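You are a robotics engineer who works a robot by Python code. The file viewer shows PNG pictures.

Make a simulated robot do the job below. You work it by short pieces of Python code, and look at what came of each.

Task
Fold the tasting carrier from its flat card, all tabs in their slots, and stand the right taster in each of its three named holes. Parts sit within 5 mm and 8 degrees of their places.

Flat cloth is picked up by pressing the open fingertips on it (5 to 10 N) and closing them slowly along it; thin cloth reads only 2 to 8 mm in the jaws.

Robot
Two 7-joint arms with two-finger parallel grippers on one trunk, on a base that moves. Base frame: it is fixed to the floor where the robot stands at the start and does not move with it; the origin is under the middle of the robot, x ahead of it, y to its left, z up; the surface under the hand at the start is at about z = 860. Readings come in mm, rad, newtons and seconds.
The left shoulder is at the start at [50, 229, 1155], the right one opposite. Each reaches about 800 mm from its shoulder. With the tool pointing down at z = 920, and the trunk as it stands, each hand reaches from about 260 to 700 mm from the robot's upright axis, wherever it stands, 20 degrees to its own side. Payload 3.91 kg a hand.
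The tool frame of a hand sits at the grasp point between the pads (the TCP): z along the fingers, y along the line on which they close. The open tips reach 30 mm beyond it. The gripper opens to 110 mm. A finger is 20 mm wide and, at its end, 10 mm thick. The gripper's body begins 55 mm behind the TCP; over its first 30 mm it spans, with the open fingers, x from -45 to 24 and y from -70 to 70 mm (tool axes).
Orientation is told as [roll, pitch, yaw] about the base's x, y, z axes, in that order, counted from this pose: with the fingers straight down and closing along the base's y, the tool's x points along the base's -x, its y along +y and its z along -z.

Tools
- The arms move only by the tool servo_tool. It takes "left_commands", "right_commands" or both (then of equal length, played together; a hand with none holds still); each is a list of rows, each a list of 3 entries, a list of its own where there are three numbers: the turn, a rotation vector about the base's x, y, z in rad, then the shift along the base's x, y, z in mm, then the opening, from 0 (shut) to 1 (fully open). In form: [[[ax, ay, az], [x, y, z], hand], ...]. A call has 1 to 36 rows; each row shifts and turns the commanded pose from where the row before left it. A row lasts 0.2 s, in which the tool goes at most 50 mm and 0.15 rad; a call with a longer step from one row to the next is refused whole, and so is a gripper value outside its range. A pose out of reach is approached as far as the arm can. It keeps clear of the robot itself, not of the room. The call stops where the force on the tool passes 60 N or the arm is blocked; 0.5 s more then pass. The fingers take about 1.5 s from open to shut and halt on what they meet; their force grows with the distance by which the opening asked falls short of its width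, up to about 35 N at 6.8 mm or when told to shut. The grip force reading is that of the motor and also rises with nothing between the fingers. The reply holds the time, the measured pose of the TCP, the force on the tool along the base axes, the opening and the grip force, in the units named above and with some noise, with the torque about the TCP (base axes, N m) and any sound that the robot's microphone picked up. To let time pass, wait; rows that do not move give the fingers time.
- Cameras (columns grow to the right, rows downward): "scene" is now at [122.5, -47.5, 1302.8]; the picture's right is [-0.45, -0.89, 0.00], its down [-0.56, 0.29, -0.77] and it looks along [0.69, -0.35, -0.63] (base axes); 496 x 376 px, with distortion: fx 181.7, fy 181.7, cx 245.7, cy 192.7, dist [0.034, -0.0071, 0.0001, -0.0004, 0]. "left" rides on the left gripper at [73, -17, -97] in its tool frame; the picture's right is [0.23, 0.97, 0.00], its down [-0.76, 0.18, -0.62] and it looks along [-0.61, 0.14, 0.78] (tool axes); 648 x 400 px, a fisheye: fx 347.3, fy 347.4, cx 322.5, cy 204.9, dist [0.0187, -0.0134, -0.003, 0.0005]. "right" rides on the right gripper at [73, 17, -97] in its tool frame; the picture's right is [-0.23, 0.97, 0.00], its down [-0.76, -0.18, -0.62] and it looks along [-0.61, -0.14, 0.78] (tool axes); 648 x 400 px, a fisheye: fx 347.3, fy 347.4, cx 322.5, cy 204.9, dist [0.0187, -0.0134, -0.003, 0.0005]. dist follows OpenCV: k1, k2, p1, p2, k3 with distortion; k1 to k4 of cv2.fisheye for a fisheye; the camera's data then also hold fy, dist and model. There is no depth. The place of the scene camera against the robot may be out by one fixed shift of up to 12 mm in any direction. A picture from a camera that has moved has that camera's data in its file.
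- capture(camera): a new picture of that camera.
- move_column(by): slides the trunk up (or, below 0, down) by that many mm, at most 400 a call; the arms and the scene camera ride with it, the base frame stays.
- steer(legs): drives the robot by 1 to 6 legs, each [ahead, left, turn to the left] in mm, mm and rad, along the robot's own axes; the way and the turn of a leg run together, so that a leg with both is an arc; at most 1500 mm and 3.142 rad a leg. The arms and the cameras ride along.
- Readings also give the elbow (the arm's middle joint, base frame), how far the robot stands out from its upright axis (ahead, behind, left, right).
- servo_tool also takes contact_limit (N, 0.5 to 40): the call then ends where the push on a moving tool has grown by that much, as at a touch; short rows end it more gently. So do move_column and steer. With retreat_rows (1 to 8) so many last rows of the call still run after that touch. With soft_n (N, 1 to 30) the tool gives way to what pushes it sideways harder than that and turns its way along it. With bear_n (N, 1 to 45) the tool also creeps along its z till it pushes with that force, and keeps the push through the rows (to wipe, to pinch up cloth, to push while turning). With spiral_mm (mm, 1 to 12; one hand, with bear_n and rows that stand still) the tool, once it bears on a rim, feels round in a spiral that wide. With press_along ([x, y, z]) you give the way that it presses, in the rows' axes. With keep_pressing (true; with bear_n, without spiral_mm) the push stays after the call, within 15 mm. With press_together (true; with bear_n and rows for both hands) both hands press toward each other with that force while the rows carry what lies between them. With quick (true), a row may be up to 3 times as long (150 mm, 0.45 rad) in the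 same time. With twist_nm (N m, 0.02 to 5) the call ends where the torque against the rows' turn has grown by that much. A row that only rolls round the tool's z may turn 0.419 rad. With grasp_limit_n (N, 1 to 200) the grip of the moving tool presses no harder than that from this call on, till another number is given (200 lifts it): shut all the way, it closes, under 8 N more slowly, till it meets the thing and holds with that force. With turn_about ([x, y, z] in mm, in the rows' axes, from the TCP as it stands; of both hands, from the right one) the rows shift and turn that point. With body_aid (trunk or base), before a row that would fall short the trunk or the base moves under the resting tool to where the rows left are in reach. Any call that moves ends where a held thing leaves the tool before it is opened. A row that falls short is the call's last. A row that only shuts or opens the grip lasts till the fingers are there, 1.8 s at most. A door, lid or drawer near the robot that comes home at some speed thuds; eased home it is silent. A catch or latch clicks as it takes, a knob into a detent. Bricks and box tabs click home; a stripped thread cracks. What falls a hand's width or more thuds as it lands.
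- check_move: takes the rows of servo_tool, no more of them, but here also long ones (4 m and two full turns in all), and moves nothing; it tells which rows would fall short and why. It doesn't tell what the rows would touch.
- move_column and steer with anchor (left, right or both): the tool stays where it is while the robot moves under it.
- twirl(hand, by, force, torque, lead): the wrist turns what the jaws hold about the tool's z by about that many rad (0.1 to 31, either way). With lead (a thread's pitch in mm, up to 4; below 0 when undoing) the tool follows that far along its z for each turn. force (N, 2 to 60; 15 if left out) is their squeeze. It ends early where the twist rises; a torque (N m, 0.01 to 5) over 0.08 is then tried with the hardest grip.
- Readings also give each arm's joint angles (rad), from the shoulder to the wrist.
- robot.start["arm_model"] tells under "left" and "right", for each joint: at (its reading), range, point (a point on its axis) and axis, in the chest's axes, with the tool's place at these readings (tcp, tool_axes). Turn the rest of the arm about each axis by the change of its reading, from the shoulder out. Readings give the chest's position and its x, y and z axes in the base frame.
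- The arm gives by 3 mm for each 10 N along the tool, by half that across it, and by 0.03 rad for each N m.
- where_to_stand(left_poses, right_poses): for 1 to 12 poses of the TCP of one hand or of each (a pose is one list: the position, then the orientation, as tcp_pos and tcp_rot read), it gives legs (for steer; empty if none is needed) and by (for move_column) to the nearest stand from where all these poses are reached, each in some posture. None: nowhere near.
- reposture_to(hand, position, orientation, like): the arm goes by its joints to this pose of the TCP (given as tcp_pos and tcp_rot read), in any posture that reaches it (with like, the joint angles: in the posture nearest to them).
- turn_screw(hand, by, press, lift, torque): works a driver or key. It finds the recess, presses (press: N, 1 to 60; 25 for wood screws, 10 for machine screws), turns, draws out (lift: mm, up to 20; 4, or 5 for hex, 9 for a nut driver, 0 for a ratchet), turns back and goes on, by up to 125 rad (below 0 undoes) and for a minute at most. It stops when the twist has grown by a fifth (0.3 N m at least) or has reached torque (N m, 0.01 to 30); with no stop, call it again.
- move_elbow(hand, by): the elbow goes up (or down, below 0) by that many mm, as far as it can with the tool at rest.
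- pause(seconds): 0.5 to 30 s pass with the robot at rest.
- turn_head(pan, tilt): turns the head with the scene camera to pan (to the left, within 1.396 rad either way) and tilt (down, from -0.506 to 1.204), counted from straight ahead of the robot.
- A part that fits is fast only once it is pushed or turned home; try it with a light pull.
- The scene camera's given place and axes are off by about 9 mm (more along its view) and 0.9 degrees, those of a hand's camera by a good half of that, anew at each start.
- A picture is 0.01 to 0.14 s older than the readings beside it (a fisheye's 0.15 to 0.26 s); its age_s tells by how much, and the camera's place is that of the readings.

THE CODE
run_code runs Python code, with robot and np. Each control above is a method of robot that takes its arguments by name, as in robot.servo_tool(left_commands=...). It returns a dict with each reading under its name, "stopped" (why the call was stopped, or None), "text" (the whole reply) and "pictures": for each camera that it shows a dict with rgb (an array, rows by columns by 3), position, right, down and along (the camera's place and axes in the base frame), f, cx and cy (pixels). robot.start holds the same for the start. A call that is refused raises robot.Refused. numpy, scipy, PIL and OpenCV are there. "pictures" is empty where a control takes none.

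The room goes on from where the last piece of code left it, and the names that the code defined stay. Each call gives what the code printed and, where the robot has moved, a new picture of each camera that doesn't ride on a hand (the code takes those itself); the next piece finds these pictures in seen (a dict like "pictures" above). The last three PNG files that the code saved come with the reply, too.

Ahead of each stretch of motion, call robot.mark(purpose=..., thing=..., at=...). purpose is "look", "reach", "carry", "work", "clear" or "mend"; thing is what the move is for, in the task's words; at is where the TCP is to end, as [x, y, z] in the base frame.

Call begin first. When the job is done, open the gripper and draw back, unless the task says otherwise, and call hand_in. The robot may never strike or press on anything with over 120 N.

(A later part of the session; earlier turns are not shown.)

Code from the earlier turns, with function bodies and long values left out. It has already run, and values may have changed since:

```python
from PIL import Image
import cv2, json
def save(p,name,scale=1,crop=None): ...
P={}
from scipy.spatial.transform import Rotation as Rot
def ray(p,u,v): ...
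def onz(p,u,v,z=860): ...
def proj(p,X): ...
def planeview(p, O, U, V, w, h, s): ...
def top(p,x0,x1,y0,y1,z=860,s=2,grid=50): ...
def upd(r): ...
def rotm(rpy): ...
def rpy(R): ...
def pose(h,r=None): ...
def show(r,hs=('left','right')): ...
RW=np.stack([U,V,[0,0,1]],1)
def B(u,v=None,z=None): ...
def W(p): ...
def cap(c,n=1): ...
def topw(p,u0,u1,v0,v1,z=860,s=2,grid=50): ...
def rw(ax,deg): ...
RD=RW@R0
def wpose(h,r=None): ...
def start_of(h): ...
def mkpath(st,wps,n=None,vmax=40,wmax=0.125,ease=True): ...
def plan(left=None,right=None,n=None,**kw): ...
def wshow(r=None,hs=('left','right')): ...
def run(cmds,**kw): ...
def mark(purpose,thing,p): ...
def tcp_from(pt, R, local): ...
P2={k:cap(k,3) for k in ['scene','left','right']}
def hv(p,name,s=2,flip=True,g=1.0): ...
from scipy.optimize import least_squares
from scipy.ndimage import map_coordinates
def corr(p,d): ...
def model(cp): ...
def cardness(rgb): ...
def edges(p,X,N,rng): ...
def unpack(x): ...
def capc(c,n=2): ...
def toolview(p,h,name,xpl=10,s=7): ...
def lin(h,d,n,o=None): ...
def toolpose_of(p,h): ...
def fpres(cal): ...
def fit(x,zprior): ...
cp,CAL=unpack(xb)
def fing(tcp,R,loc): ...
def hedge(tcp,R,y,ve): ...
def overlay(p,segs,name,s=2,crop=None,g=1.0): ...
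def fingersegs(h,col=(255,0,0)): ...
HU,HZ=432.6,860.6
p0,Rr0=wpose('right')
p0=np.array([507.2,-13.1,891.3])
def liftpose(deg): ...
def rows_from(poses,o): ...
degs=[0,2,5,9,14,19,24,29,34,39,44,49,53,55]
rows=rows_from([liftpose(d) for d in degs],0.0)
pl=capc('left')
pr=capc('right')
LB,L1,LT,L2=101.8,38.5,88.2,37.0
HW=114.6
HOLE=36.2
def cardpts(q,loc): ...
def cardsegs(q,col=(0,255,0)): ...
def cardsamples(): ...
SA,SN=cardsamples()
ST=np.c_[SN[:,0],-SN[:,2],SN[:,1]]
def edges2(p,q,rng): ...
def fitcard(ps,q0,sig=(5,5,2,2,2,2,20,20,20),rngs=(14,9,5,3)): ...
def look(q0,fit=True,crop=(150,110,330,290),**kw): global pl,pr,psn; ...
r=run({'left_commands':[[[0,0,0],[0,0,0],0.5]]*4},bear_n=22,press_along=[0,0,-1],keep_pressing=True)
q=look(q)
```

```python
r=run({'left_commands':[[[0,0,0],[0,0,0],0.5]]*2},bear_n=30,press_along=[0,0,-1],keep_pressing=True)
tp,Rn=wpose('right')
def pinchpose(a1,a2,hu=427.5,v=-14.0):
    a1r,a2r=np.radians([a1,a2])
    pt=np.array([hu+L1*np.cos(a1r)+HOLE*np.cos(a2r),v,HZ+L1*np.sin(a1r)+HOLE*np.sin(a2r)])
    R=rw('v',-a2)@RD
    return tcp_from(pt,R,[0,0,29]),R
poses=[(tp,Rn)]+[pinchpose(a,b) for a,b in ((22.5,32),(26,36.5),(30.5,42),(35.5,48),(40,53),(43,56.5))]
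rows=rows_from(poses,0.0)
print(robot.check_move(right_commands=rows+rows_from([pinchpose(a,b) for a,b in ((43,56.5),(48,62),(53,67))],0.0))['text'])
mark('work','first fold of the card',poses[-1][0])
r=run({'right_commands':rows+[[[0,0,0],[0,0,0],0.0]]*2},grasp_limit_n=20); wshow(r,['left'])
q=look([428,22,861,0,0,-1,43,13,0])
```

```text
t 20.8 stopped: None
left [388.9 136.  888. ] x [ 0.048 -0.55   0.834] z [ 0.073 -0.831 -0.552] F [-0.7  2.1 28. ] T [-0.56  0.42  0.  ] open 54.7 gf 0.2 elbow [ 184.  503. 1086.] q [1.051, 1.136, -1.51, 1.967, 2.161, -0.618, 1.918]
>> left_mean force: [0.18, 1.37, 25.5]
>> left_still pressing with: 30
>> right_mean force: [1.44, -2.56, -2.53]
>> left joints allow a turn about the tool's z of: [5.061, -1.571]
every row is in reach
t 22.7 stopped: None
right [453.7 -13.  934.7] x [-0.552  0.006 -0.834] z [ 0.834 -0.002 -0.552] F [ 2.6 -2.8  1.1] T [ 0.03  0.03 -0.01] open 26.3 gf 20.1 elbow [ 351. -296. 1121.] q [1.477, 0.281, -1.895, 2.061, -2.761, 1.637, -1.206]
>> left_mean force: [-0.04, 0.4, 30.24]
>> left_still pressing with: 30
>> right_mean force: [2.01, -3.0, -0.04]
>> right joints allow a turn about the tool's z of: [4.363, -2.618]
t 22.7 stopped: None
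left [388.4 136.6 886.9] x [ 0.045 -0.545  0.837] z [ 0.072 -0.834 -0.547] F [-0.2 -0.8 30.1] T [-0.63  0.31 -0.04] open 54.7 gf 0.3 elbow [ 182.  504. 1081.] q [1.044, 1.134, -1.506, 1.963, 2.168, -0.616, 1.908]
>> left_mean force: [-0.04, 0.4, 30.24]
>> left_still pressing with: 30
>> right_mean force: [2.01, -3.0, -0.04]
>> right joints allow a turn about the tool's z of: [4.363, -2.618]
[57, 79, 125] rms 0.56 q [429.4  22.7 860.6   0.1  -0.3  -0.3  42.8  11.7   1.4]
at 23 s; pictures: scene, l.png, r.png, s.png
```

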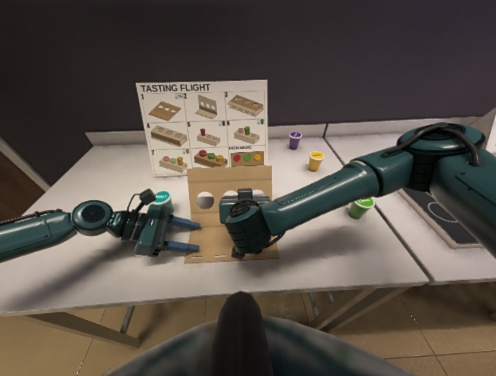

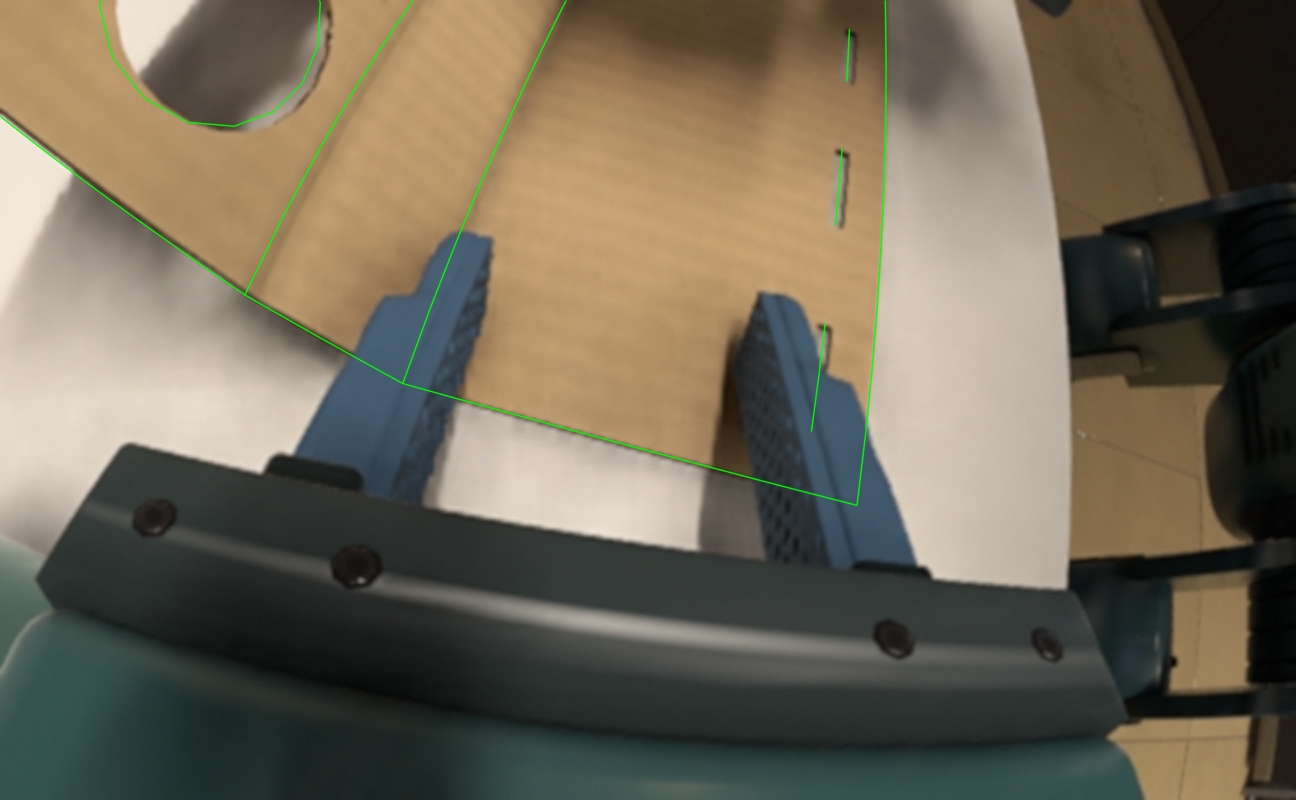

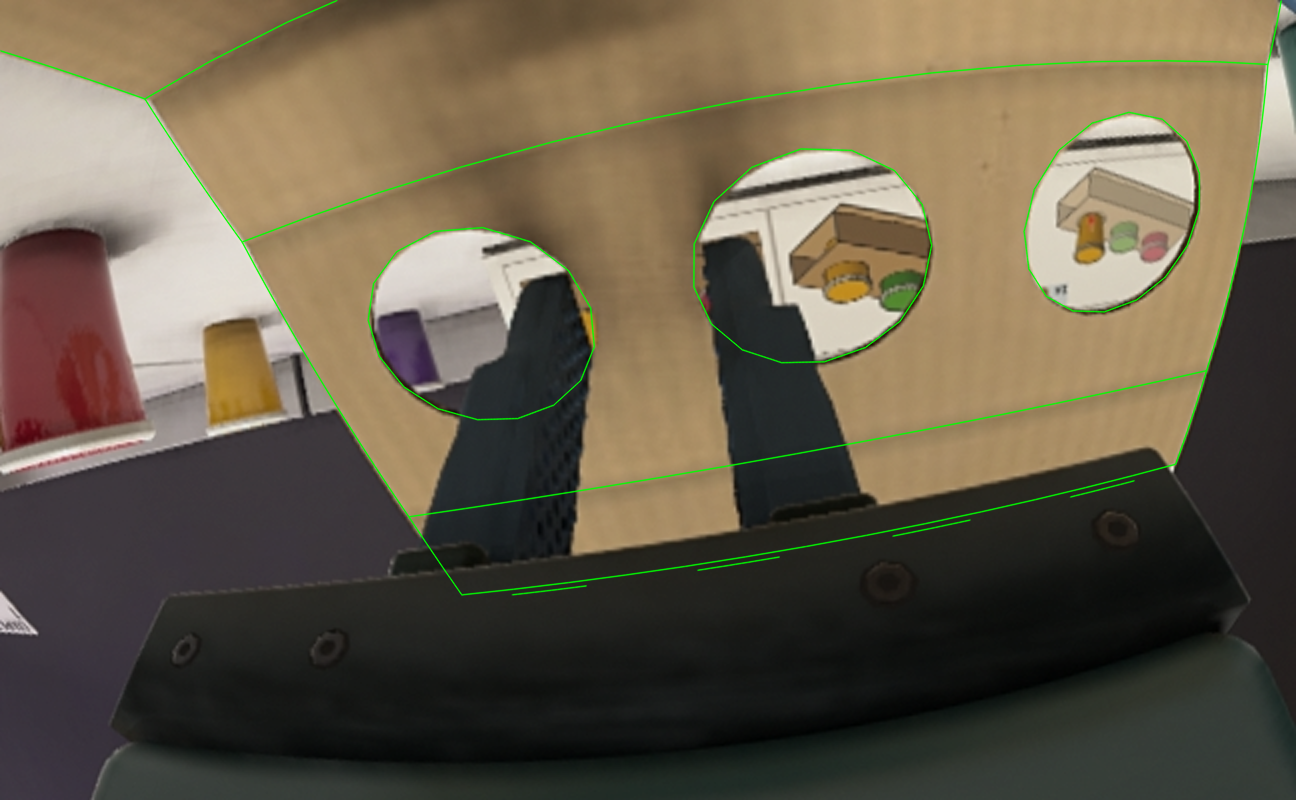

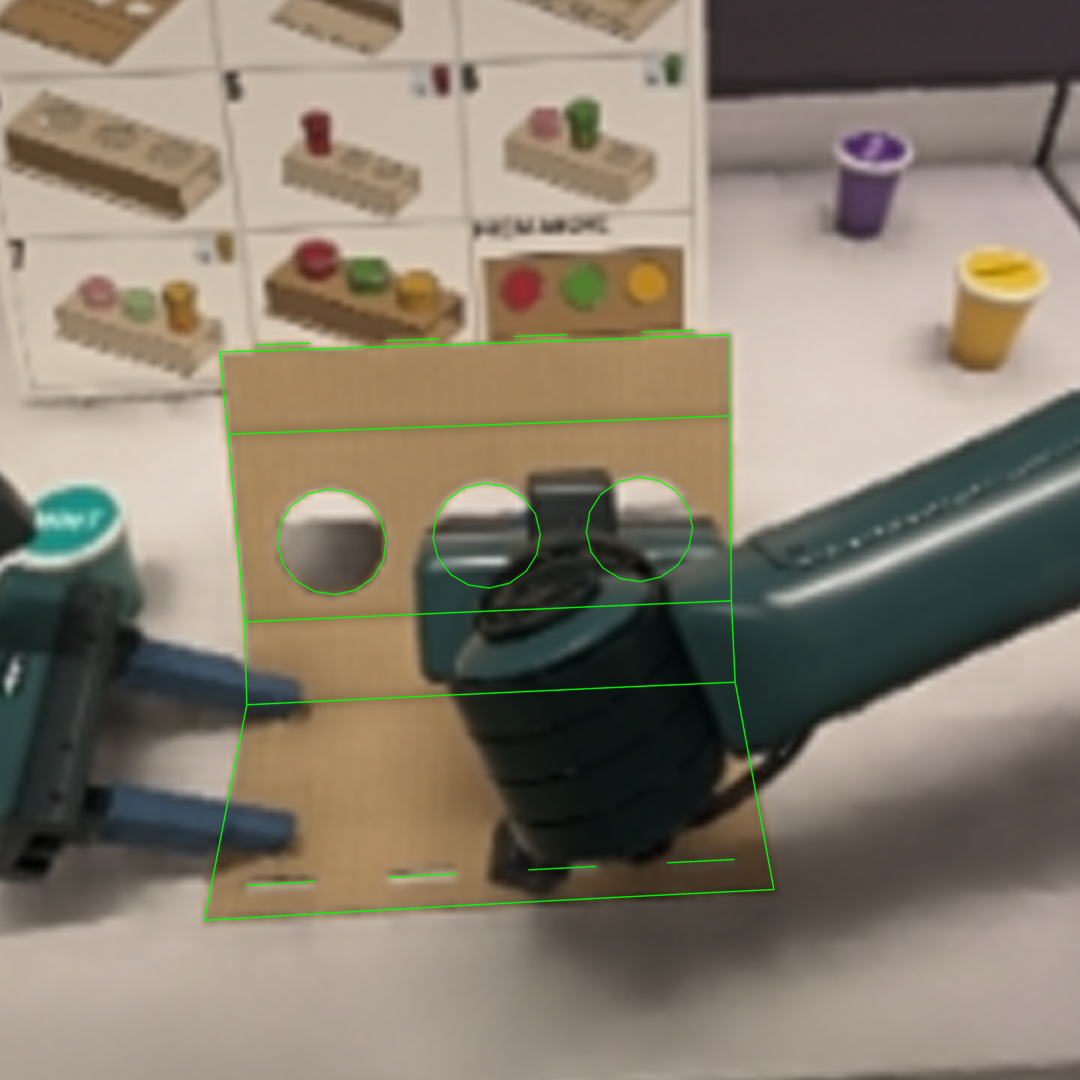

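```python
def tri(obs):
    A=np.zeros((3,3)); b=np.zeros(3)
    for p,(u,v) in obs:
        d=ray(p,u,v); M=np.eye(3)-np.outer(d,d); A+=M; b+=M@p['position']
    return W(np.linalg.solve(A,b))
s0=corr(P['scene'],CAL['scene']); s1=corr(P2['scene'],CAL['scene'])
print('sheet top right',tri([(s0,(235.3,94.5)),(s1,(267.3,79.7))]),'bottom right',tri([(s0,(245.5,166)),(s1,(267.5,170.5))]))
RP=rw('z',-90)@RD
print((RW.T@RP).round(2))
tp,Rn=wpose('right')
poses=[(tp,Rn)]+[pinchpose(a,b) for a,b in ((46,59.5),(49.5,63),(51,64.5))]
rowsA=rows_from(poses,0.0)
pe,Re=poses[-1]
rowsB=mkpath((pe,Re,0.4),[(pe+[-8,0,28],rw('v',-55)@RD,0.4),([480,10,1030],rw('v',-22)@rw('z',-40)@RD,0.2),([570,22,1025],RP,0.0)])
print(len(rowsB)); print(robot.check_move(right_commands=rowsA+rowsB)['text'])
pe2=np.array([570,22,1025.])
rowsC=mkpath((pe2,RP,0),[([600,22,955],RP,0),([520,22,1010],RP,0),([420,22,1040],RP,0),([330,22,980],rw('v',-10)@RP,0.3),([315,22,925],rw('v',-25)@RP,0.3),([335,22,912],rw('v',-38)@RP,0.3)])
print(len(rowsA+rowsB+rowsC)); print(robot.check_move(right_commands=(rowsA+rowsB+rowsC)[:36])['text'])
```

```text
sheet top right [ 851.74726324 -116.97798491 1113.91162069] bottom right [ 682.17973732 -115.98447354  850.31211119]
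[[-0.  1.  0.]
 [ 1.  0.  0.]
 [ 0.  0. -1.]]
19
every row is in reach
38
every row is in reach
at 23 s; pictures: scene
```

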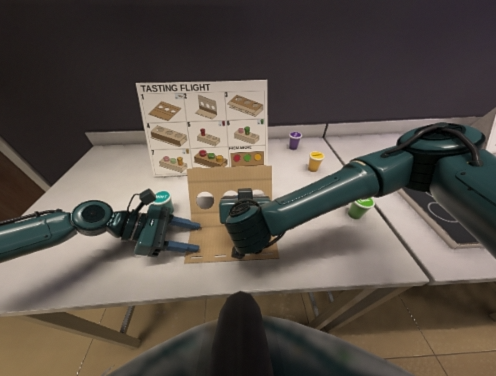

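```python
mark('work','first fold of the card',pe)
r=run({'right_commands':rowsA})
mark('clear','web between two holes of the card',pe+[-8,0,28])
st=start_of('right')
rows=[[[0,0,0],[0,0,0],0.36]]+mkpath((st[0],st[1],0.36),[(pe+[-10,0,26],rw('v',-56)@RD,0.36)],n=3)
r=run({'right_commands':rows}); wshow(r,['left'])
q=look([429.4,22.7,860.6,0,0,-0.3,30,0,0],rngs=(24,14,9,5,3))
```

```text
t 23.9 stopped: None
right [441.  -13.8 936.3] x [-0.427  0.002 -0.904] z [ 0.904 -0.002 -0.427] F [ 4.5 -2.1  2.9] T [ 0.09 -0.07 -0.02] open 26.3 gf 20.2 elbow [ 353. -272. 1140.] q [1.56, 0.204, -2.053, 2.105, -2.848, 1.717, -1.033]
>> left_still pressing with: 30
>> right joints allow a turn about the tool's z of: [4.014, -2.443]
t 26.9 stopped: None
right [429.7 -14.2 959.3] x [-0.563 -0.007 -0.827] z [ 0.827  0.006 -0.563] F [-0.1  0.2  0.1] T [-0.01  0.04 -0.02] open 39.9 gf 0.1 elbow [ 354. -285. 1176.] q [1.656, 0.241, -1.969, 2.159, -2.608, 1.639, -1.082]
>> left_still pressing with: 30
>> right joints allow a turn about the tool's z of: [4.363, -2.618]
t 26.9 stopped: None
left [388.2 136.8 886.8] x [ 0.045 -0.545  0.837] z [ 0.072 -0.834 -0.547] F [-0.5 -0.1 29.3] T [-0.62  0.32  0.05] open 54.7 gf 0.0 elbow [ 182.  503. 1082.] q [1.054, 1.136, -1.513, 1.967, 2.171, -0.614, 1.909]
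>> left_still pressing with: 30
>> right joints allow a turn about the tool's z of: [4.363, -2.618]
[58, 93, 111] rms 0.71 q [429.1  22.4 859.8  -0.5   0.5  -0.6  19.6  -1.4  52.8]
at 27 s; pictures: scene, l.png, r.png, s.png
```

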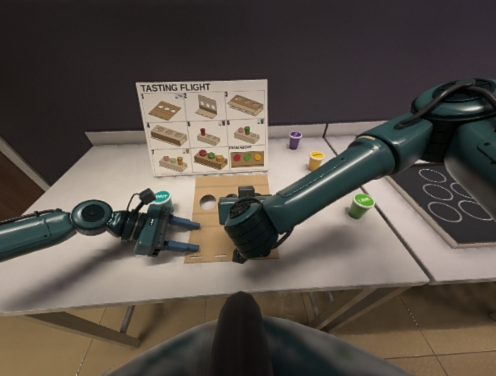

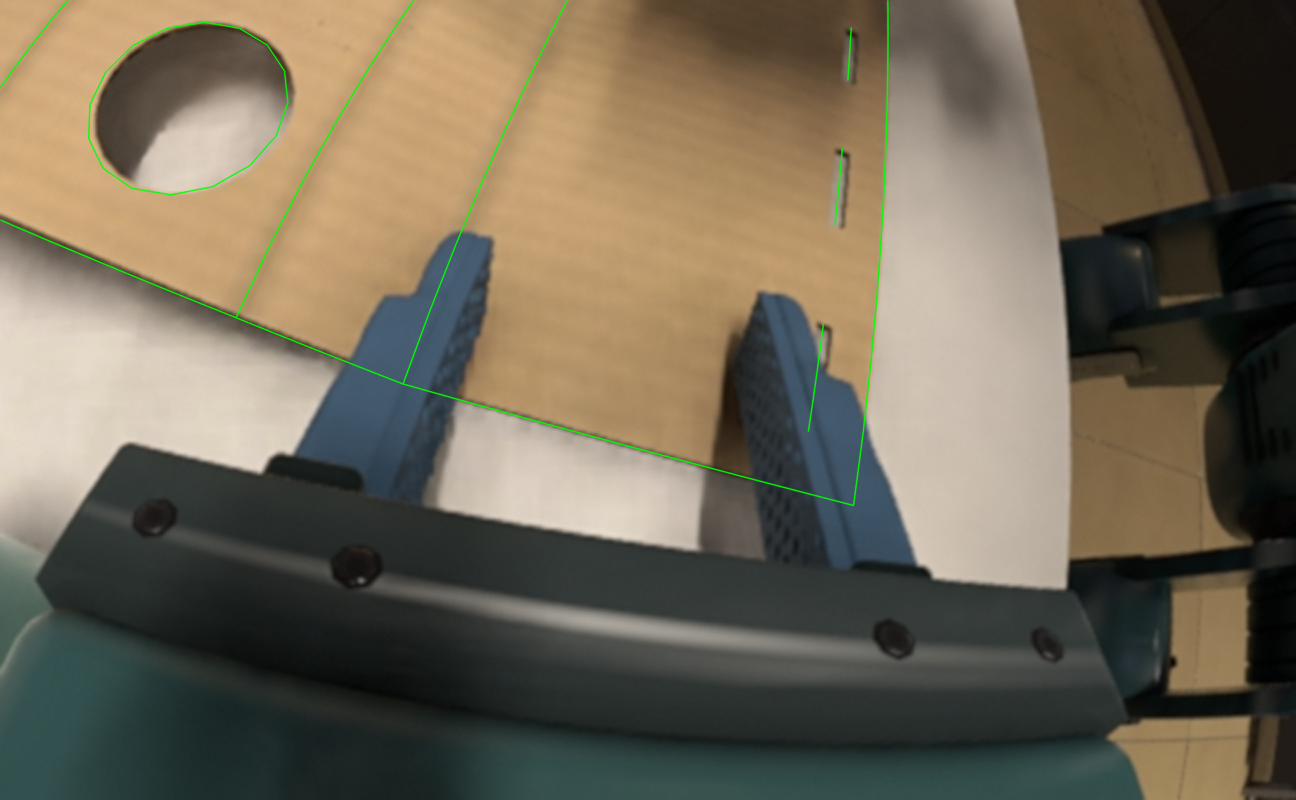

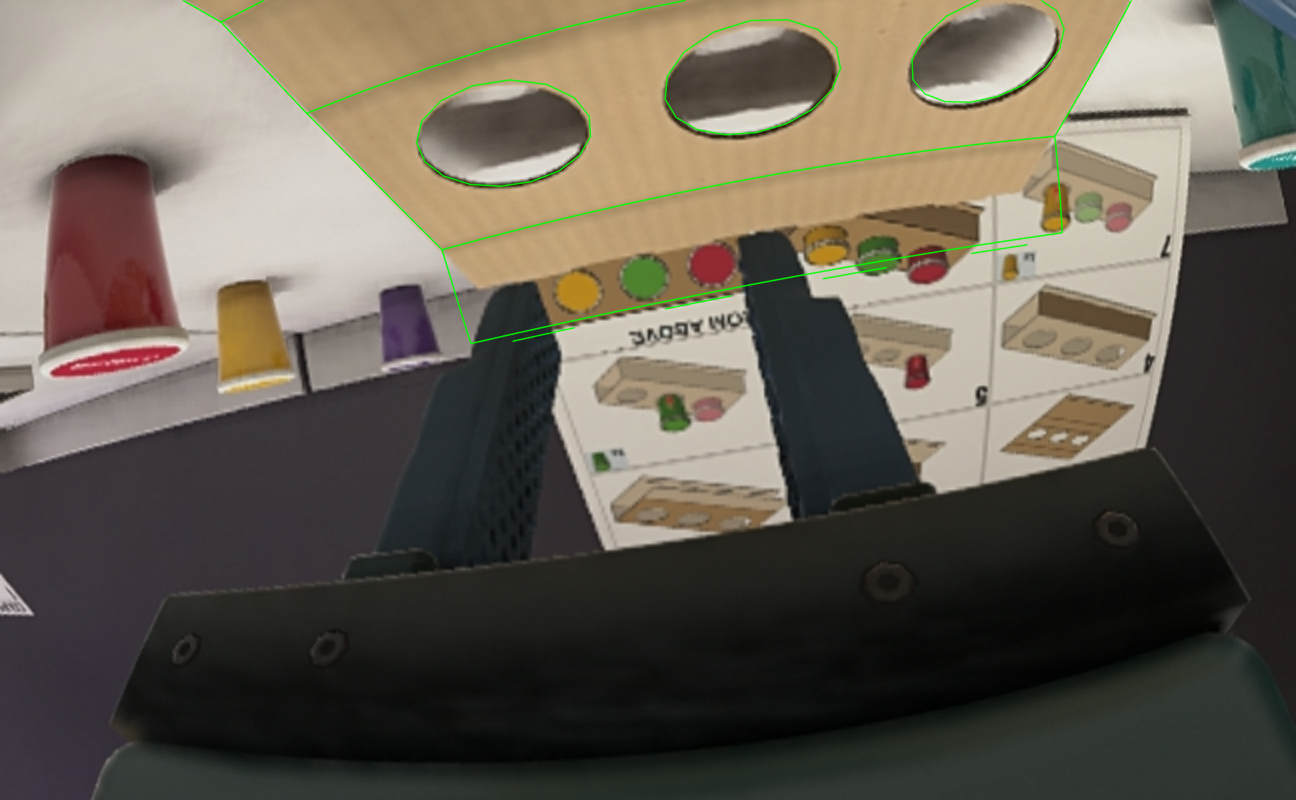

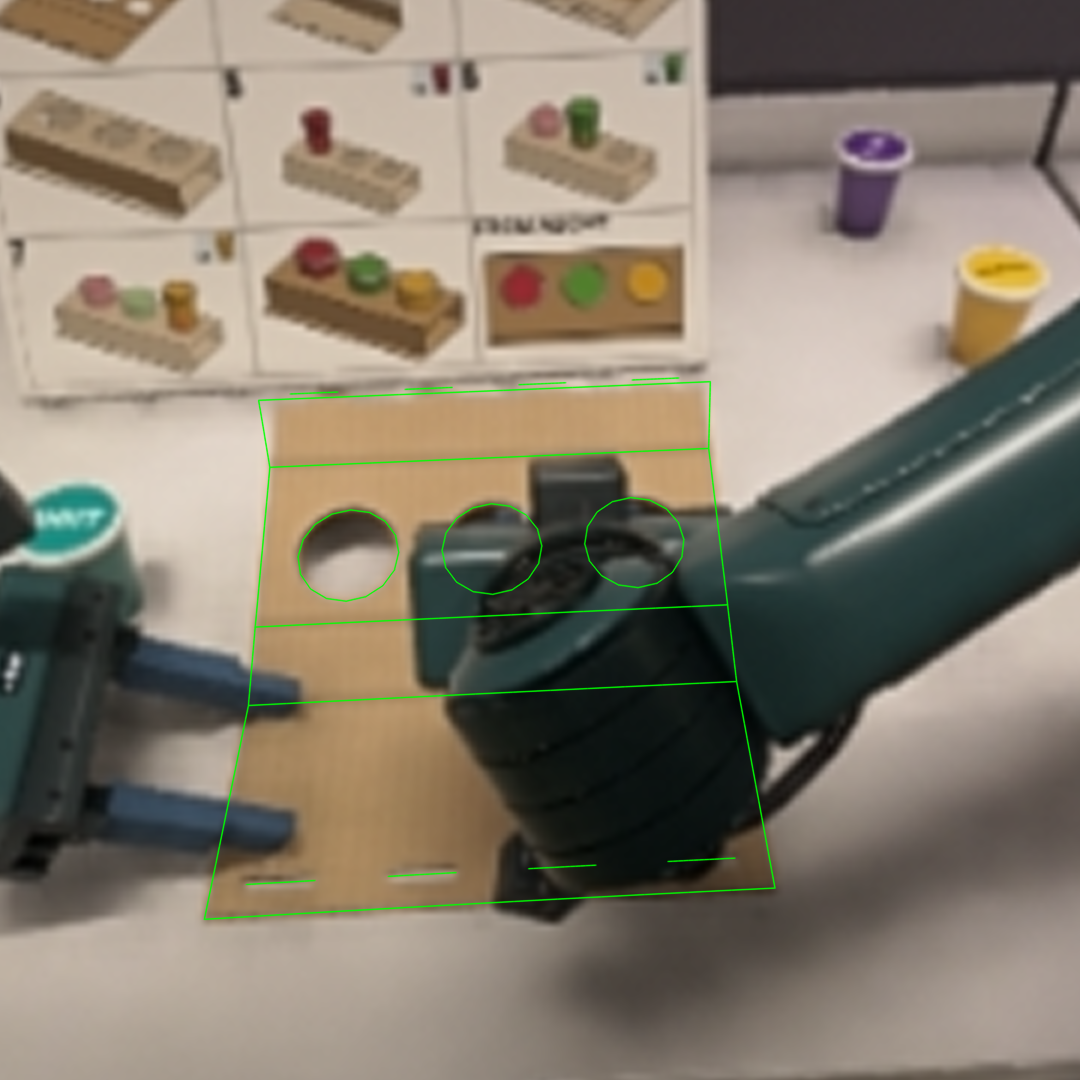

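```python
from scipy.optimize import minimize
tl,Rl=wpose('left')
for y in (-41.3,41.3): print('edge top',hedge(tl,Rl,y,137.3),'step',fing(tl,Rl,[10,y,1.5]))
H0=np.array([429.3,860.7]); LS=[L1,LT,L2]
def chain(a):
    A=np.cumsum(a); P_=[H0]
    for L,t in zip(LS,A): P_.append(P_[-1]+L*np.array([np.cos(t),np.sin(t)]))
    return np.array(P_),A
def boxes(tcp,phi,o):
    y=np.array([np.cos(phi),np.sin(phi)]); z=np.array([np.sin(phi),-np.cos(phi)]); out=[]
    for sg in (-1,1):
        out.append((tcp+sg*(o/2+4.75)*y+15*z,y,z,4.75,15)); out.append((tcp+sg*(o/2+7)*y-27*z,y,z,7,28))
    return out
ex,ez=np.array([1.,0]),np.array([0,-1.])
def sdf(pt,b):
    d=pt-b[0]; qx=np.abs(d@b[1])-b[3]; qz=np.abs(d@b[2])-b[4]
    return np.hypot(np.maximum(qx,0),np.maximum(qz,0))+np.minimum(np.maximum(qx,qz),0)
SK=np.concatenate([np.full(n,k) for k,n in enumerate((39,89,41))]); SS=np.concatenate([np.linspace(0,L,n) for L,n in ((L1,39),(LT,89),(L2,41))])
def samples(a):
    P_,A=chain(a); return P_[SK]+SS[:,None]*np.c_[np.cos(A),np.sin(A)][SK]
def simulate(path,a0,mu=0.8,k=480.,ey=np.radians(30),fixed=None,sub=4):
    a=np.radians(a0); rest=a.copy(); log=[]; fr=[]
    pp=[]
    for p_,q_ in zip(path[:-1],path[1:]):
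        n=max(1,int(np.linalg.norm(np.array(q_[:2])-p_[:2])/1.0))
        pp+=[(np.array(p_)+(np.array(q_)-p_)*(i+1)/n,i==n-1) for i in range(n)]
    prev=boxes(np.array(path[0][:2]),np.radians(path[0][2]),path[0][3])+fixed; kc=8.
    for x_,keep in pp:
        bs=boxes(x_[:2],np.radians(x_[2]),x_[3])+fixed
        X0=samples(a); fr=[]
        for j,b in enumerate(prev):
            d=sdf(X0,b)-1; i=np.argmin(d)
            if d[i]<0:
                g=np.array([sdf(X0[i]+e*1e-3,b)-sdf(X0[i]-e*1e-3,b) for e in np.eye(2)]); g/=np.linalg.norm(g)+1e-12
                loc=np.array([(X0[i]-b[0])@b[1],(X0[i]-b[0])@b[2]]); nb=bs[j]
                fr.append((i,-kc*d[i],np.array([-g[1],g[0]]),nb[0]+loc[0]*nb[1]+loc[1]*nb[2]))
        def E(a_):
            e=np.abs(a_-rest); en=np.sum(np.where(e<ey,0.5*k*e**2,k*ey*(e-ey/2)))
            X=samples(a_)
            for b in bs: en+=0.5*kc*min(0,np.min(sdf(X,b))-1)**2
            for i,N,t,ref in fr: en+=mu*N*np.sqrt(((X[i]-ref)@t)**2+0.01)
            return en+0.5*200*np.sum((a_-a)**2)*0
        a=minimize(E,a,method='Nelder-Mead',options=dict(xatol=1e-4,fatol=1e-3,initial_simplex=a+np.r_[np.zeros((1,3)),np.eye(3)*0.004])).x
        e=a-rest; rest=rest+np.sign(e)*np.maximum(np.abs(e)-ey,0); prev=bs
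        if keep:
            X=samples(a); log.append((x_,a.copy(),[round(max(0,-kc*(np.min(sdf(X,b))-1)),1) for b in bs],bs))
    return log
def draw(log,name):
    s=4; im=np.full((int(230*s),int(340*s),3),255,np.uint8); f=lambda p:(int((p[0]-290)*s),int((1080-p[1])*s))
    for n,(x_,a,F,bs) in enumerate(log):
        col=tuple(int(c) for c in cv2.applyColorMap(np.uint8([[n*255//len(log)]]),cv2.COLORMAP_JET)[0,0]*0.8)
        P_,A=chain(a); cv2.polylines(im,[np.array([f(p) for p in P_])],False,col,2)
        for j,b in enumerate(bs):
            if j in (1,3): continue
            cv2.polylines(im,[np.array([f(b[0]+i*b[3]*b[1]+j_*b[4]*b[2]) for i,j_ in ((-1,-1),(1,-1),(1,1),(-1,1))])],True,col,1)
    cv2.line(im,f(H0),f(H0-[LB,0]),(0,0,0),2); Image.fromarray(im).save(name)
FIX=[(np.array([422.,885]),ex,ez,6.8,11.5),(np.array([352.5,888]),ex,ez,6.8,13.5)]
def tcp_for(angles,s,o,phi=0,mode='outer'):
    P_,A=chain(np.radians(angles)); d=np.array([np.cos(A[2]),np.sin(A[2])]); nout=np.array([d[1],-d[0]])
    c=P_[2]+s*d+nout*1.0
    ph=np.radians(phi); y=np.array([np.cos(ph),np.sin(ph)]); z=np.array([np.sin(ph),-np.cos(ph)])
    if mode=='edge': return c+(o/2+9.5)*y-(30-17)*z
    if mode=='outer': return c+(o/2+9.5)*y-30*z
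    return c+(o/2)*y-30*z
keys=[((19,0,0),37,0,0,'edge'),((24,8,3),37,0,0,'edge'),((30,15,6),37,0,0,'edge'),((37,20,8),37,0,0,'edge'),((45,22,8),37,0,0,'edge'),((53,23,8),37,0,0,'edge'),((62,23,6),20,0,0,'outer'),
 ((72,22,5),19,15,0,'outer'),((82,22,4),18,30,0,'outer'),((90,24,4),18,45,0,'outer'),((90,36,5),18,60,0,'outer'),((90,48,5),18,75,0,'outer'),((90,60,5),18,90,4,'outer'),((90,72,5),19,104,8,'outer'),((90,83,6),22,110,12,'outer')]
keys+=[((90,87,18),22,110,14,'inner'),((89,88,33),23,110,15,'inner'),((88,89,48),24,110,15,'inner'),((87,90,62),25,110,12,'inner'),((87,90,74),26,110,7,'inner')]
path=[np.r_[tcp_for(a,s,o,ph,m),ph,o] for a,s,o,ph,m in keys]
path=[path[0]+[6,0,0,0]]+path
import time; t0=time.time()
log=simulate(path,[19,0,0],fixed=FIX); print(time.time()-t0)
for x_,a,F,_ in log: print(x_.round(1),np.degrees(a).round(1),F)
draw(log,'sim.png')
```

```text
edge top [429.59355294 137.3        896.86344776] step [429.91414749 133.57208919 894.41847075]
edge top [346.68883113 137.3        901.3117395 ] step [347.61047625 126.58300296 894.28292021]
20.966991901397705
[593.9 926.    0.    0. ] [19.4  0.3  0.1] [np.float64(0.1), 0, 0, 0, 0, 0]
[579.7 956.5   0.    0. ] [26.4  5.7  1.7] [np.float64(0.3), 0, 0, 0, 0, 0]
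[558.6 983.4   0.    0. ] [33.7 11.4  3.4] [np.float64(0.6), 0, 0, 0, 0, 0]
[ 534.1 1004.     0.     0. ] [40.5 16.6  4.9] [np.float64(1.0), 0, 0, 0, 0, 0]
[ 511.  1017.6    0.     0. ] [46.3 20.9  6. ] [np.float64(1.2), 0, 0, 0, 0, 0]
[ 488.2 1026.7    0.     0. ] [53.1 23.2  6.8] [np.float64(1.5), 0, 0, 0, 0, 0]
[ 465.2 1032.6    0.     0. ] [62.2 22.8  5. ] [np.float64(1.7), 0, 0, 0, 0, 0]
[ 450.1 1034.2    0.    15. ] [71.8 22.3  4. ] [np.float64(1.7), 0, 0, 0, 0, 0]
[ 433.2 1031.8    0.    30. ] [81.8 22.1  3.8] [np.float64(1.8), 0, 0, 0, 0, 0]
[ 417.9 1026.1    0.    45. ] [89.7 24.1  3.9] [np.float64(2.5), 0, 0, 0, np.float64(3.5), 0]
[ 405.9 1014.8    0.    60. ] [90.  35.7  5. ] [np.float64(2.3), 0, 0, 0, np.float64(4.0), 0]
[397.  999.8   0.   75. ] [90.  47.8  5. ] [np.float64(2.2), 0, 0, 0, np.float64(4.0), 0]
[389.3 985.5   4.   90. ] [90.  59.7  5. ] [np.float64(3.0), 0, 0, 0, np.float64(3.9), 0]
[383.9 970.    8.  104. ] [90.  71.8  5. ] [np.float64(2.0), 0, 0, 0, np.float64(4.0), 0]
[376.6 954.1  12.  110. ] [90.  82.9  5.7] [np.float64(1.9), 0, 0, 0, np.float64(4.0), 0]
[365.8 941.5  14.  110. ] [90.  87.7 14.2] [np.float64(3.9), 0, 0, 0, np.float64(4.0), np.float64(3.7)]
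[366.8 936.4  15.  110. ] [89.3 89.  23.5] [np.float64(11.0), 0, 0, 0, np.float64(2.7), np.float64(9.7)]
[370.2 930.7  15.  110. ] [87.3 91.5 33.9] [np.float64(16.8), 0, 0, 0, 0, np.float64(14.2)]
[377.1 923.6  12.  110. ] [86.  92.6 49.2] [np.float64(15.5), 0, 0, 0, 0, np.float64(12.8)]
[384.8 916.    7.  110. ] [85.  93.7 60.7] [np.float64(15.5), 0, 0, 0, 0, np.float64(14.6)]
at 27 s; pictures: sim.png
```

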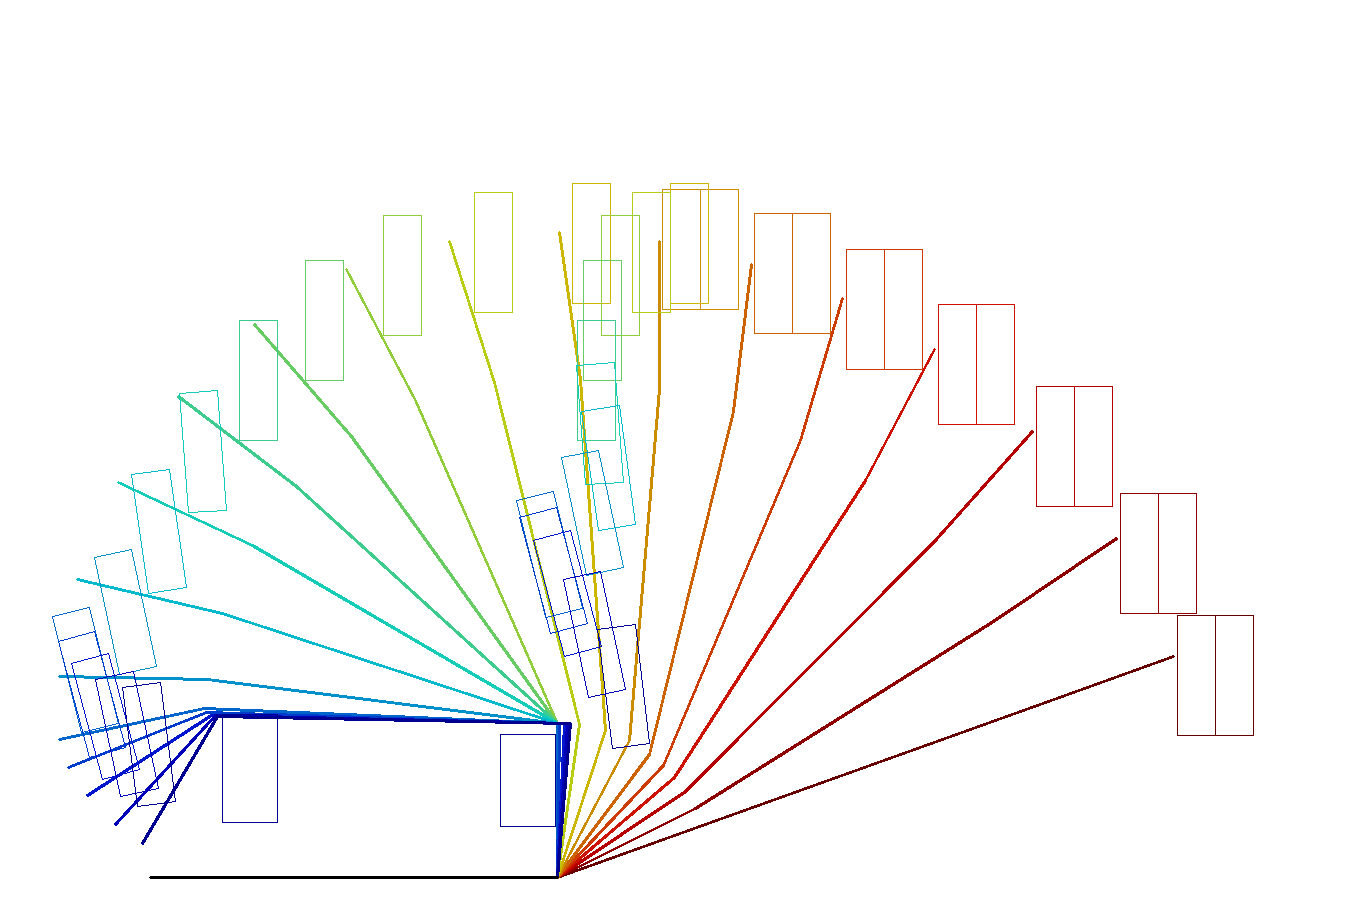

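```python
keys=[((19,0,0),37,0,0,'edge'),((26,6,2),37,0,0,'edge'),((33.5,11.5,3.5),37,0,0,'edge'),((40.5,16.5,5),37,0,0,'edge'),((46.5,21,6),37,0,0,'edge'),((53,23,7),37,0,0,'edge'),((62,23,5),20,0,0,'outer'),
 ((72,22,4),20,15,0,'outer'),((82,22,4),21,30,0,'outer'),((90,24,4),22,45,0,'outer'),((90,36,5),24,60,0,'outer'),((90,48,5),26,75,2,'outer'),((90,60,6),28,90,5,'outer'),((90,72,6),30,104,8,'outer'),((90,83,7),32,110,10,'outer')]
keys+=[((90,87,20),24,110,12,'inner'),((89,89,35),26,110,12,'inner'),((88,90,50),27,110,9,'inner'),((88,90,60),28,110,4,'inner')]
path=[np.r_[tcp_for(a,s,o,ph,m),ph,o] for a,s,o,ph,m in keys]
path=[path[0]+[6,0,0,0]]+path+[np.array([385.2,906,0,110.])]
for o in (105,100,95,92,89): path.append(path[-1]*[1,0,0,0]+[0,path[-1][1]-1.0,0,o])
for mu in (0.4,1.0):
    log=simulate(path,[19,0,0],fixed=FIX,mu=mu)
    for x_,a,F,_ in log: print(x_.round(1),np.degrees(a).round(1),np.array(F),chain(a)[0][-1].round(1))
draw(log,'sim.png')
```

```text
[593.9 926.    0.    0. ] [19.4  0.3  0.1] [0.1 0.  0.  0.  0.  0. ] [583.4 915.9]
[579.4 957.2   0.    0. ] [26.5  5.8  1.8] [0.5 0.  0.  0.  0.  0. ] [569.  945.7]
[558.5 984.4   0.    0. ] [33.6 11.5  3.5] [0.8 0.  0.  0.  0.  0. ] [548.1 972.2]
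[ 534.4 1004.9    0.     0. ] [40.3 16.7  5. ] [1.1 0.  0.  0.  0.  0. ] [524.  992.3]
[ 510.5 1018.3    0.     0. ] [46.1 21.3  6.3] [1.4 0.  0.  0.  0.  0. ] [ 500.2 1005.4]
[ 488.8 1026.6    0.     0. ] [52.4 23.7  7. ] [1.6 0.  0.  0.  0.  0. ] [ 478.5 1013.5]
[ 465.6 1032.6    0.     0. ] [61.9 23.   5.1] [1.7 0.  0.  0.  0.  0. ] [ 455.3 1019.5]
[ 450.3 1035.2    0.    15. ] [72.1 21.7  4. ] [1.7 0.  0.  0.  0.  0. ] [ 430.2 1022. ]
[ 432.3 1034.7    0.    30. ] [82.4 21.3  4. ] [1.8 0.  0.  0.  0.  0. ] [ 402.2 1019.8]
[ 416.  1029.7    0.    45. ] [89.1 24.9  4.9] [2.2 0.  0.  0.  2.3 0. ] [ 376.2 1012.2]
[ 402.  1019.3    0.    60. ] [90.  35.5  6.4] [2.5 0.  0.  0.  4.  0. ] [353.3 998.5]
[ 389.5 1006.3    2.    75. ] [90.  47.4  6.7] [2.4 0.  0.  0.  4.  0. ] [334.3 980.5]
[379.4 990.2   5.   90. ] [89.8 59.8  7.1] [2.4 0.  0.  0.  3.5 0. ] [319.5 958.6]
[373.  971.9   8.  104. ] [90.  71.5  7.4] [2.4 0.  0.  0.  3.9 0. ] [309.4 934.5]
[368.1 951.7  10.  110. ] [90.  82.7  7.6] [2.4 0.  0.  0.  4.  0. ] [304.8 910.3]
[365.5 938.5  12.  110. ] [89.  88.8 14.6] [4.9 0.  0.  0.  2.1 4.5] [305.7 894.7]
[367.  929.7  12.  110. ] [88.2 90.1 28.3] [15.   0.   0.   0.   0.6  9. ] [309.3 885.3]
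[373.3 921.1   9.  110. ] [86.4 92.3 41.7] [11.5  0.   0.   0.   0.  13.8] [315.4 877.1]
[379.6 912.8   4.  110. ] [86.4 92.5 51. ] [13.1  0.   0.   0.   0.  15.5] [319.7 872.5]
[385.2 906.    0.  110. ] [86.4 92.8 59.2] [15.   0.   0.   0.   0.  17.8] [324.1 869. ]
[385.2 905.    0.  105. ] [84.6 93.9 63. ] [17.3  0.   0.   0.   0.  11.9] [327.1 868.8]
[385.2 904.    0.  100. ] [83.3 95.3 66.9] [16.9  0.   0.   0.   0.  13. ] [330.2 867.5]
[385.2 903.    0.   95. ] [84.6 94.1 72. ] [22.7  0.   9.6  0.   0.  14.1] [332.5 866.1]
[385.2 902.    0.   92. ] [86.4 92.5 77.7] [23.   0.  12.2  0.   0.  15.2] [335.  864.9]
[385.2 901.    0.   89. ] [88.1 90.4 88.2] [ 8.1  0.  14.8  1.5  0.6 11.5] [340.3 864.5]
[593.9 926.    0.    0. ] [19.4  0.3  0.1] [0.1 0.  0.  0.  0.  0. ] [583.4 915.9]
[579.4 957.2   0.    0. ] [26.6  5.8  1.7] [0.1 0.  0.  0.  0.  0. ] [569.  945.8]
[558.5 984.4   0.    0. ] [33.7 11.4  3.4] [0.6 0.  0.  0.  0.  0. ] [548.1 972.3]
[ 534.4 1004.9    0.     0. ] [40.6 16.5  4.9] [0.9 0.  0.  0.  0.  0. ] [524.  992.4]
[ 510.5 1018.3    0.     0. ] [46.5 21.   6.1] [1.2 0.  0.  0.  0.  0. ] [ 500.2 1005.5]
[ 488.8 1026.6    0.     0. ] [52.6 23.4  6.9] [1.5 0.  0.  0.  0.  0. ] [ 478.5 1013.6]
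[ 465.6 1032.6    0.     0. ] [62.  22.9  5.1] [1.7 0.  0.  0.  0.  0. ] [ 455.3 1019.5]
[ 450.3 1035.2    0.    15. ] [72.6 21.1  3.8] [1.7 0.  0.  0.  0.  0. ] [ 430.3 1022.1]
[ 432.3 1034.7    0.    30. ] [82.5 21.3  3.9] [1.2 0.  0.  0.  0.  0. ] [ 402.2 1019.8]
[ 416.  1029.7    0.    45. ] [89.2 24.7  4.8] [2.2 0.  0.  0.  2.6 0. ] [ 376.2 1012.3]
[ 402.  1019.3    0.    60. ] [90.  35.6  6.2] [2.6 0.  0.  0.  4.  0. ] [353.3 998.5]
[ 389.5 1006.3    2.    75. ] [90.  47.5  6.4] [2.4 0.  0.  0.  4.  0. ] [334.4 980.6]
[379.4 990.2   5.   90. ] [90.  59.7  6.7] [2. 0. 0. 0. 4. 0.] [319.3 958.6]
[373.  971.9   8.  104. ] [90.  71.6  7.2] [1.5 0.  0.  0.  4.  0. ] [309.3 934.3]
[368.1 951.7  10.  110. ] [90.  82.8  7.3] [1.8 0.  0.  0.  4.  0. ] [304.8 910.2]
[365.5 938.5  12.  110. ] [90.  87.9 14.6] [5.1 0.  0.  0.  4.  5.4] [305.  894.5]
[367.  929.7  12.  110. ] [89.8 88.7 27.4] [18.   0.   0.   0.   3.7 11.9] [308.  885.3]
[373.3 921.1   9.  110. ] [88.8 89.9 42.9] [15.3  0.   0.   0.   1.7 12.8] [314.3 876.7]
[379.6 912.8   4.  110. ] [88.6 90.5 52.4] [14.3  0.   0.   0.   1.3 16.7] [319.  871.8]
[385.2 906.    0.  110. ] [84.2 94.2 59.4] [11.4  0.   0.   0.   0.  11.1] [325.3 870.2]
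[385.2 905.    0.  105. ] [84.1 94.  65.1] [12.1  0.   0.   0.   0.   8.2] [328.4 868.9]
[385.2 904.    0.  100. ] [83.2 95.3 66.3] [18.4  0.   0.   0.   0.  12.5] [330.  867.8]
[385.2 903.    0.   95. ] [83.5 94.1 73.1] [21.   0.  15.5  0.   0.   3.8] [333.3 867.6]
[385.2 902.    0.   92. ] [86.9 91.4 80.1] [20.4  0.   9.3  0.   0.  10.3] [335.8 865.4]
[385.2 901.    0.   89. ] [87.6 91.4 81.5] [27.3  0.  17.9  1.5  0.  16. ] [336.6 864.3]
at 27 s; pictures: sim.png
```

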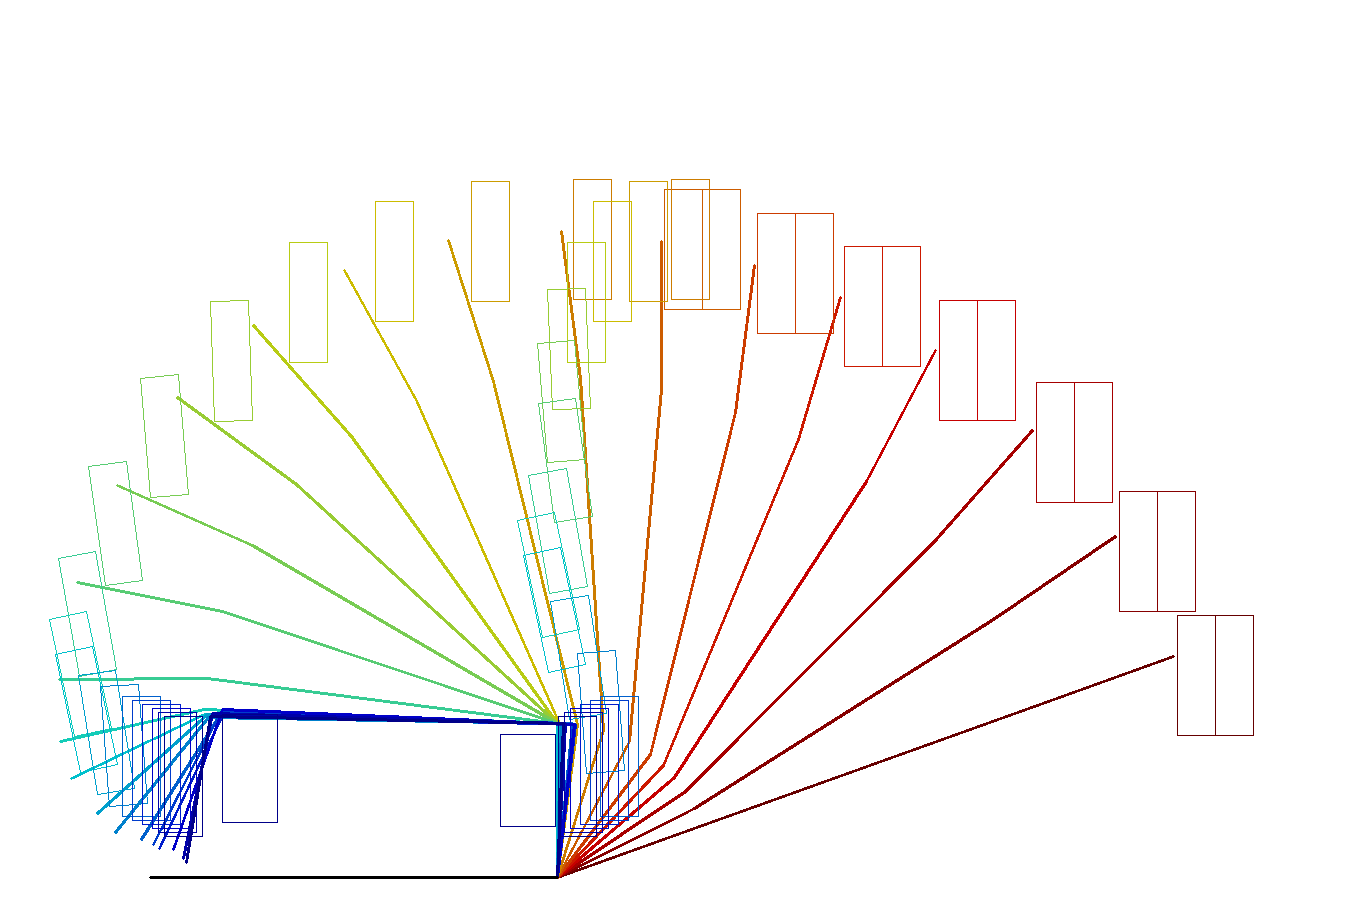

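```python
VP=18
c=plan(right=[([490,0,985],rw('v',-30)@rw('z',-35)@RD,0.2),([580,VP,985],rw('v',-4)@rw('z',-82)@RD,0.0),([604,VP,960],RP,0.0),([603,VP,927],RP,0.0)])
print(len(c['right_commands']),robot.check_move(**c)['text'])
mark('reach','far edge of the card',[603,VP,927])
r=run(c,grasp_limit_n=20); wshow(r,['left'])
q=look([429.3,22.5,860.4,0,0,-0.4,19,0,0],sig=(3,3,1,1,1,1,10,3,2),rngs=(9,5,3))
```

```text
18 every row is in reach
t 31.0 stopped: None
right [605.8  18.8 926.7] x [-0.002  1.     0.005] z [-0.     0.005 -1.   ] F [ 0.1 -0.2 -0.2] T [0.02 0.01 0.  ] open 0.0 gf 22.6 elbow [ 337. -118. 1133.] q [1.478, -0.291, -1.421, 0.257, -1.758, 1.529, -1.028]
>> left_still pressing with: 30
>> right joints allow a turn about the tool's z of: [4.014, -1.92]
t 31.0 stopped: None
left [388.3 136.9 886.9] x [ 0.045 -0.545  0.837] z [ 0.072 -0.834 -0.547] F [ 0.  -1.6 30. ] T [-0.65  0.29  0.02] open 54.7 gf 0.0 elbow [ 182.  503. 1082.] q [1.054, 1.136, -1.513, 1.965, 2.171, -0.614, 1.908]
>> left_still pressing with: 30
>> right joints allow a turn about the tool's z of: [4.014, -1.92]
[58, 56, 186] rms 0.39 q [428.1  22.4 859.2  -0.1  -0.4  -0.7  16.7   1.4   0.2]
at 31 s; pictures: scene, l.png, r.png, s.png
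```

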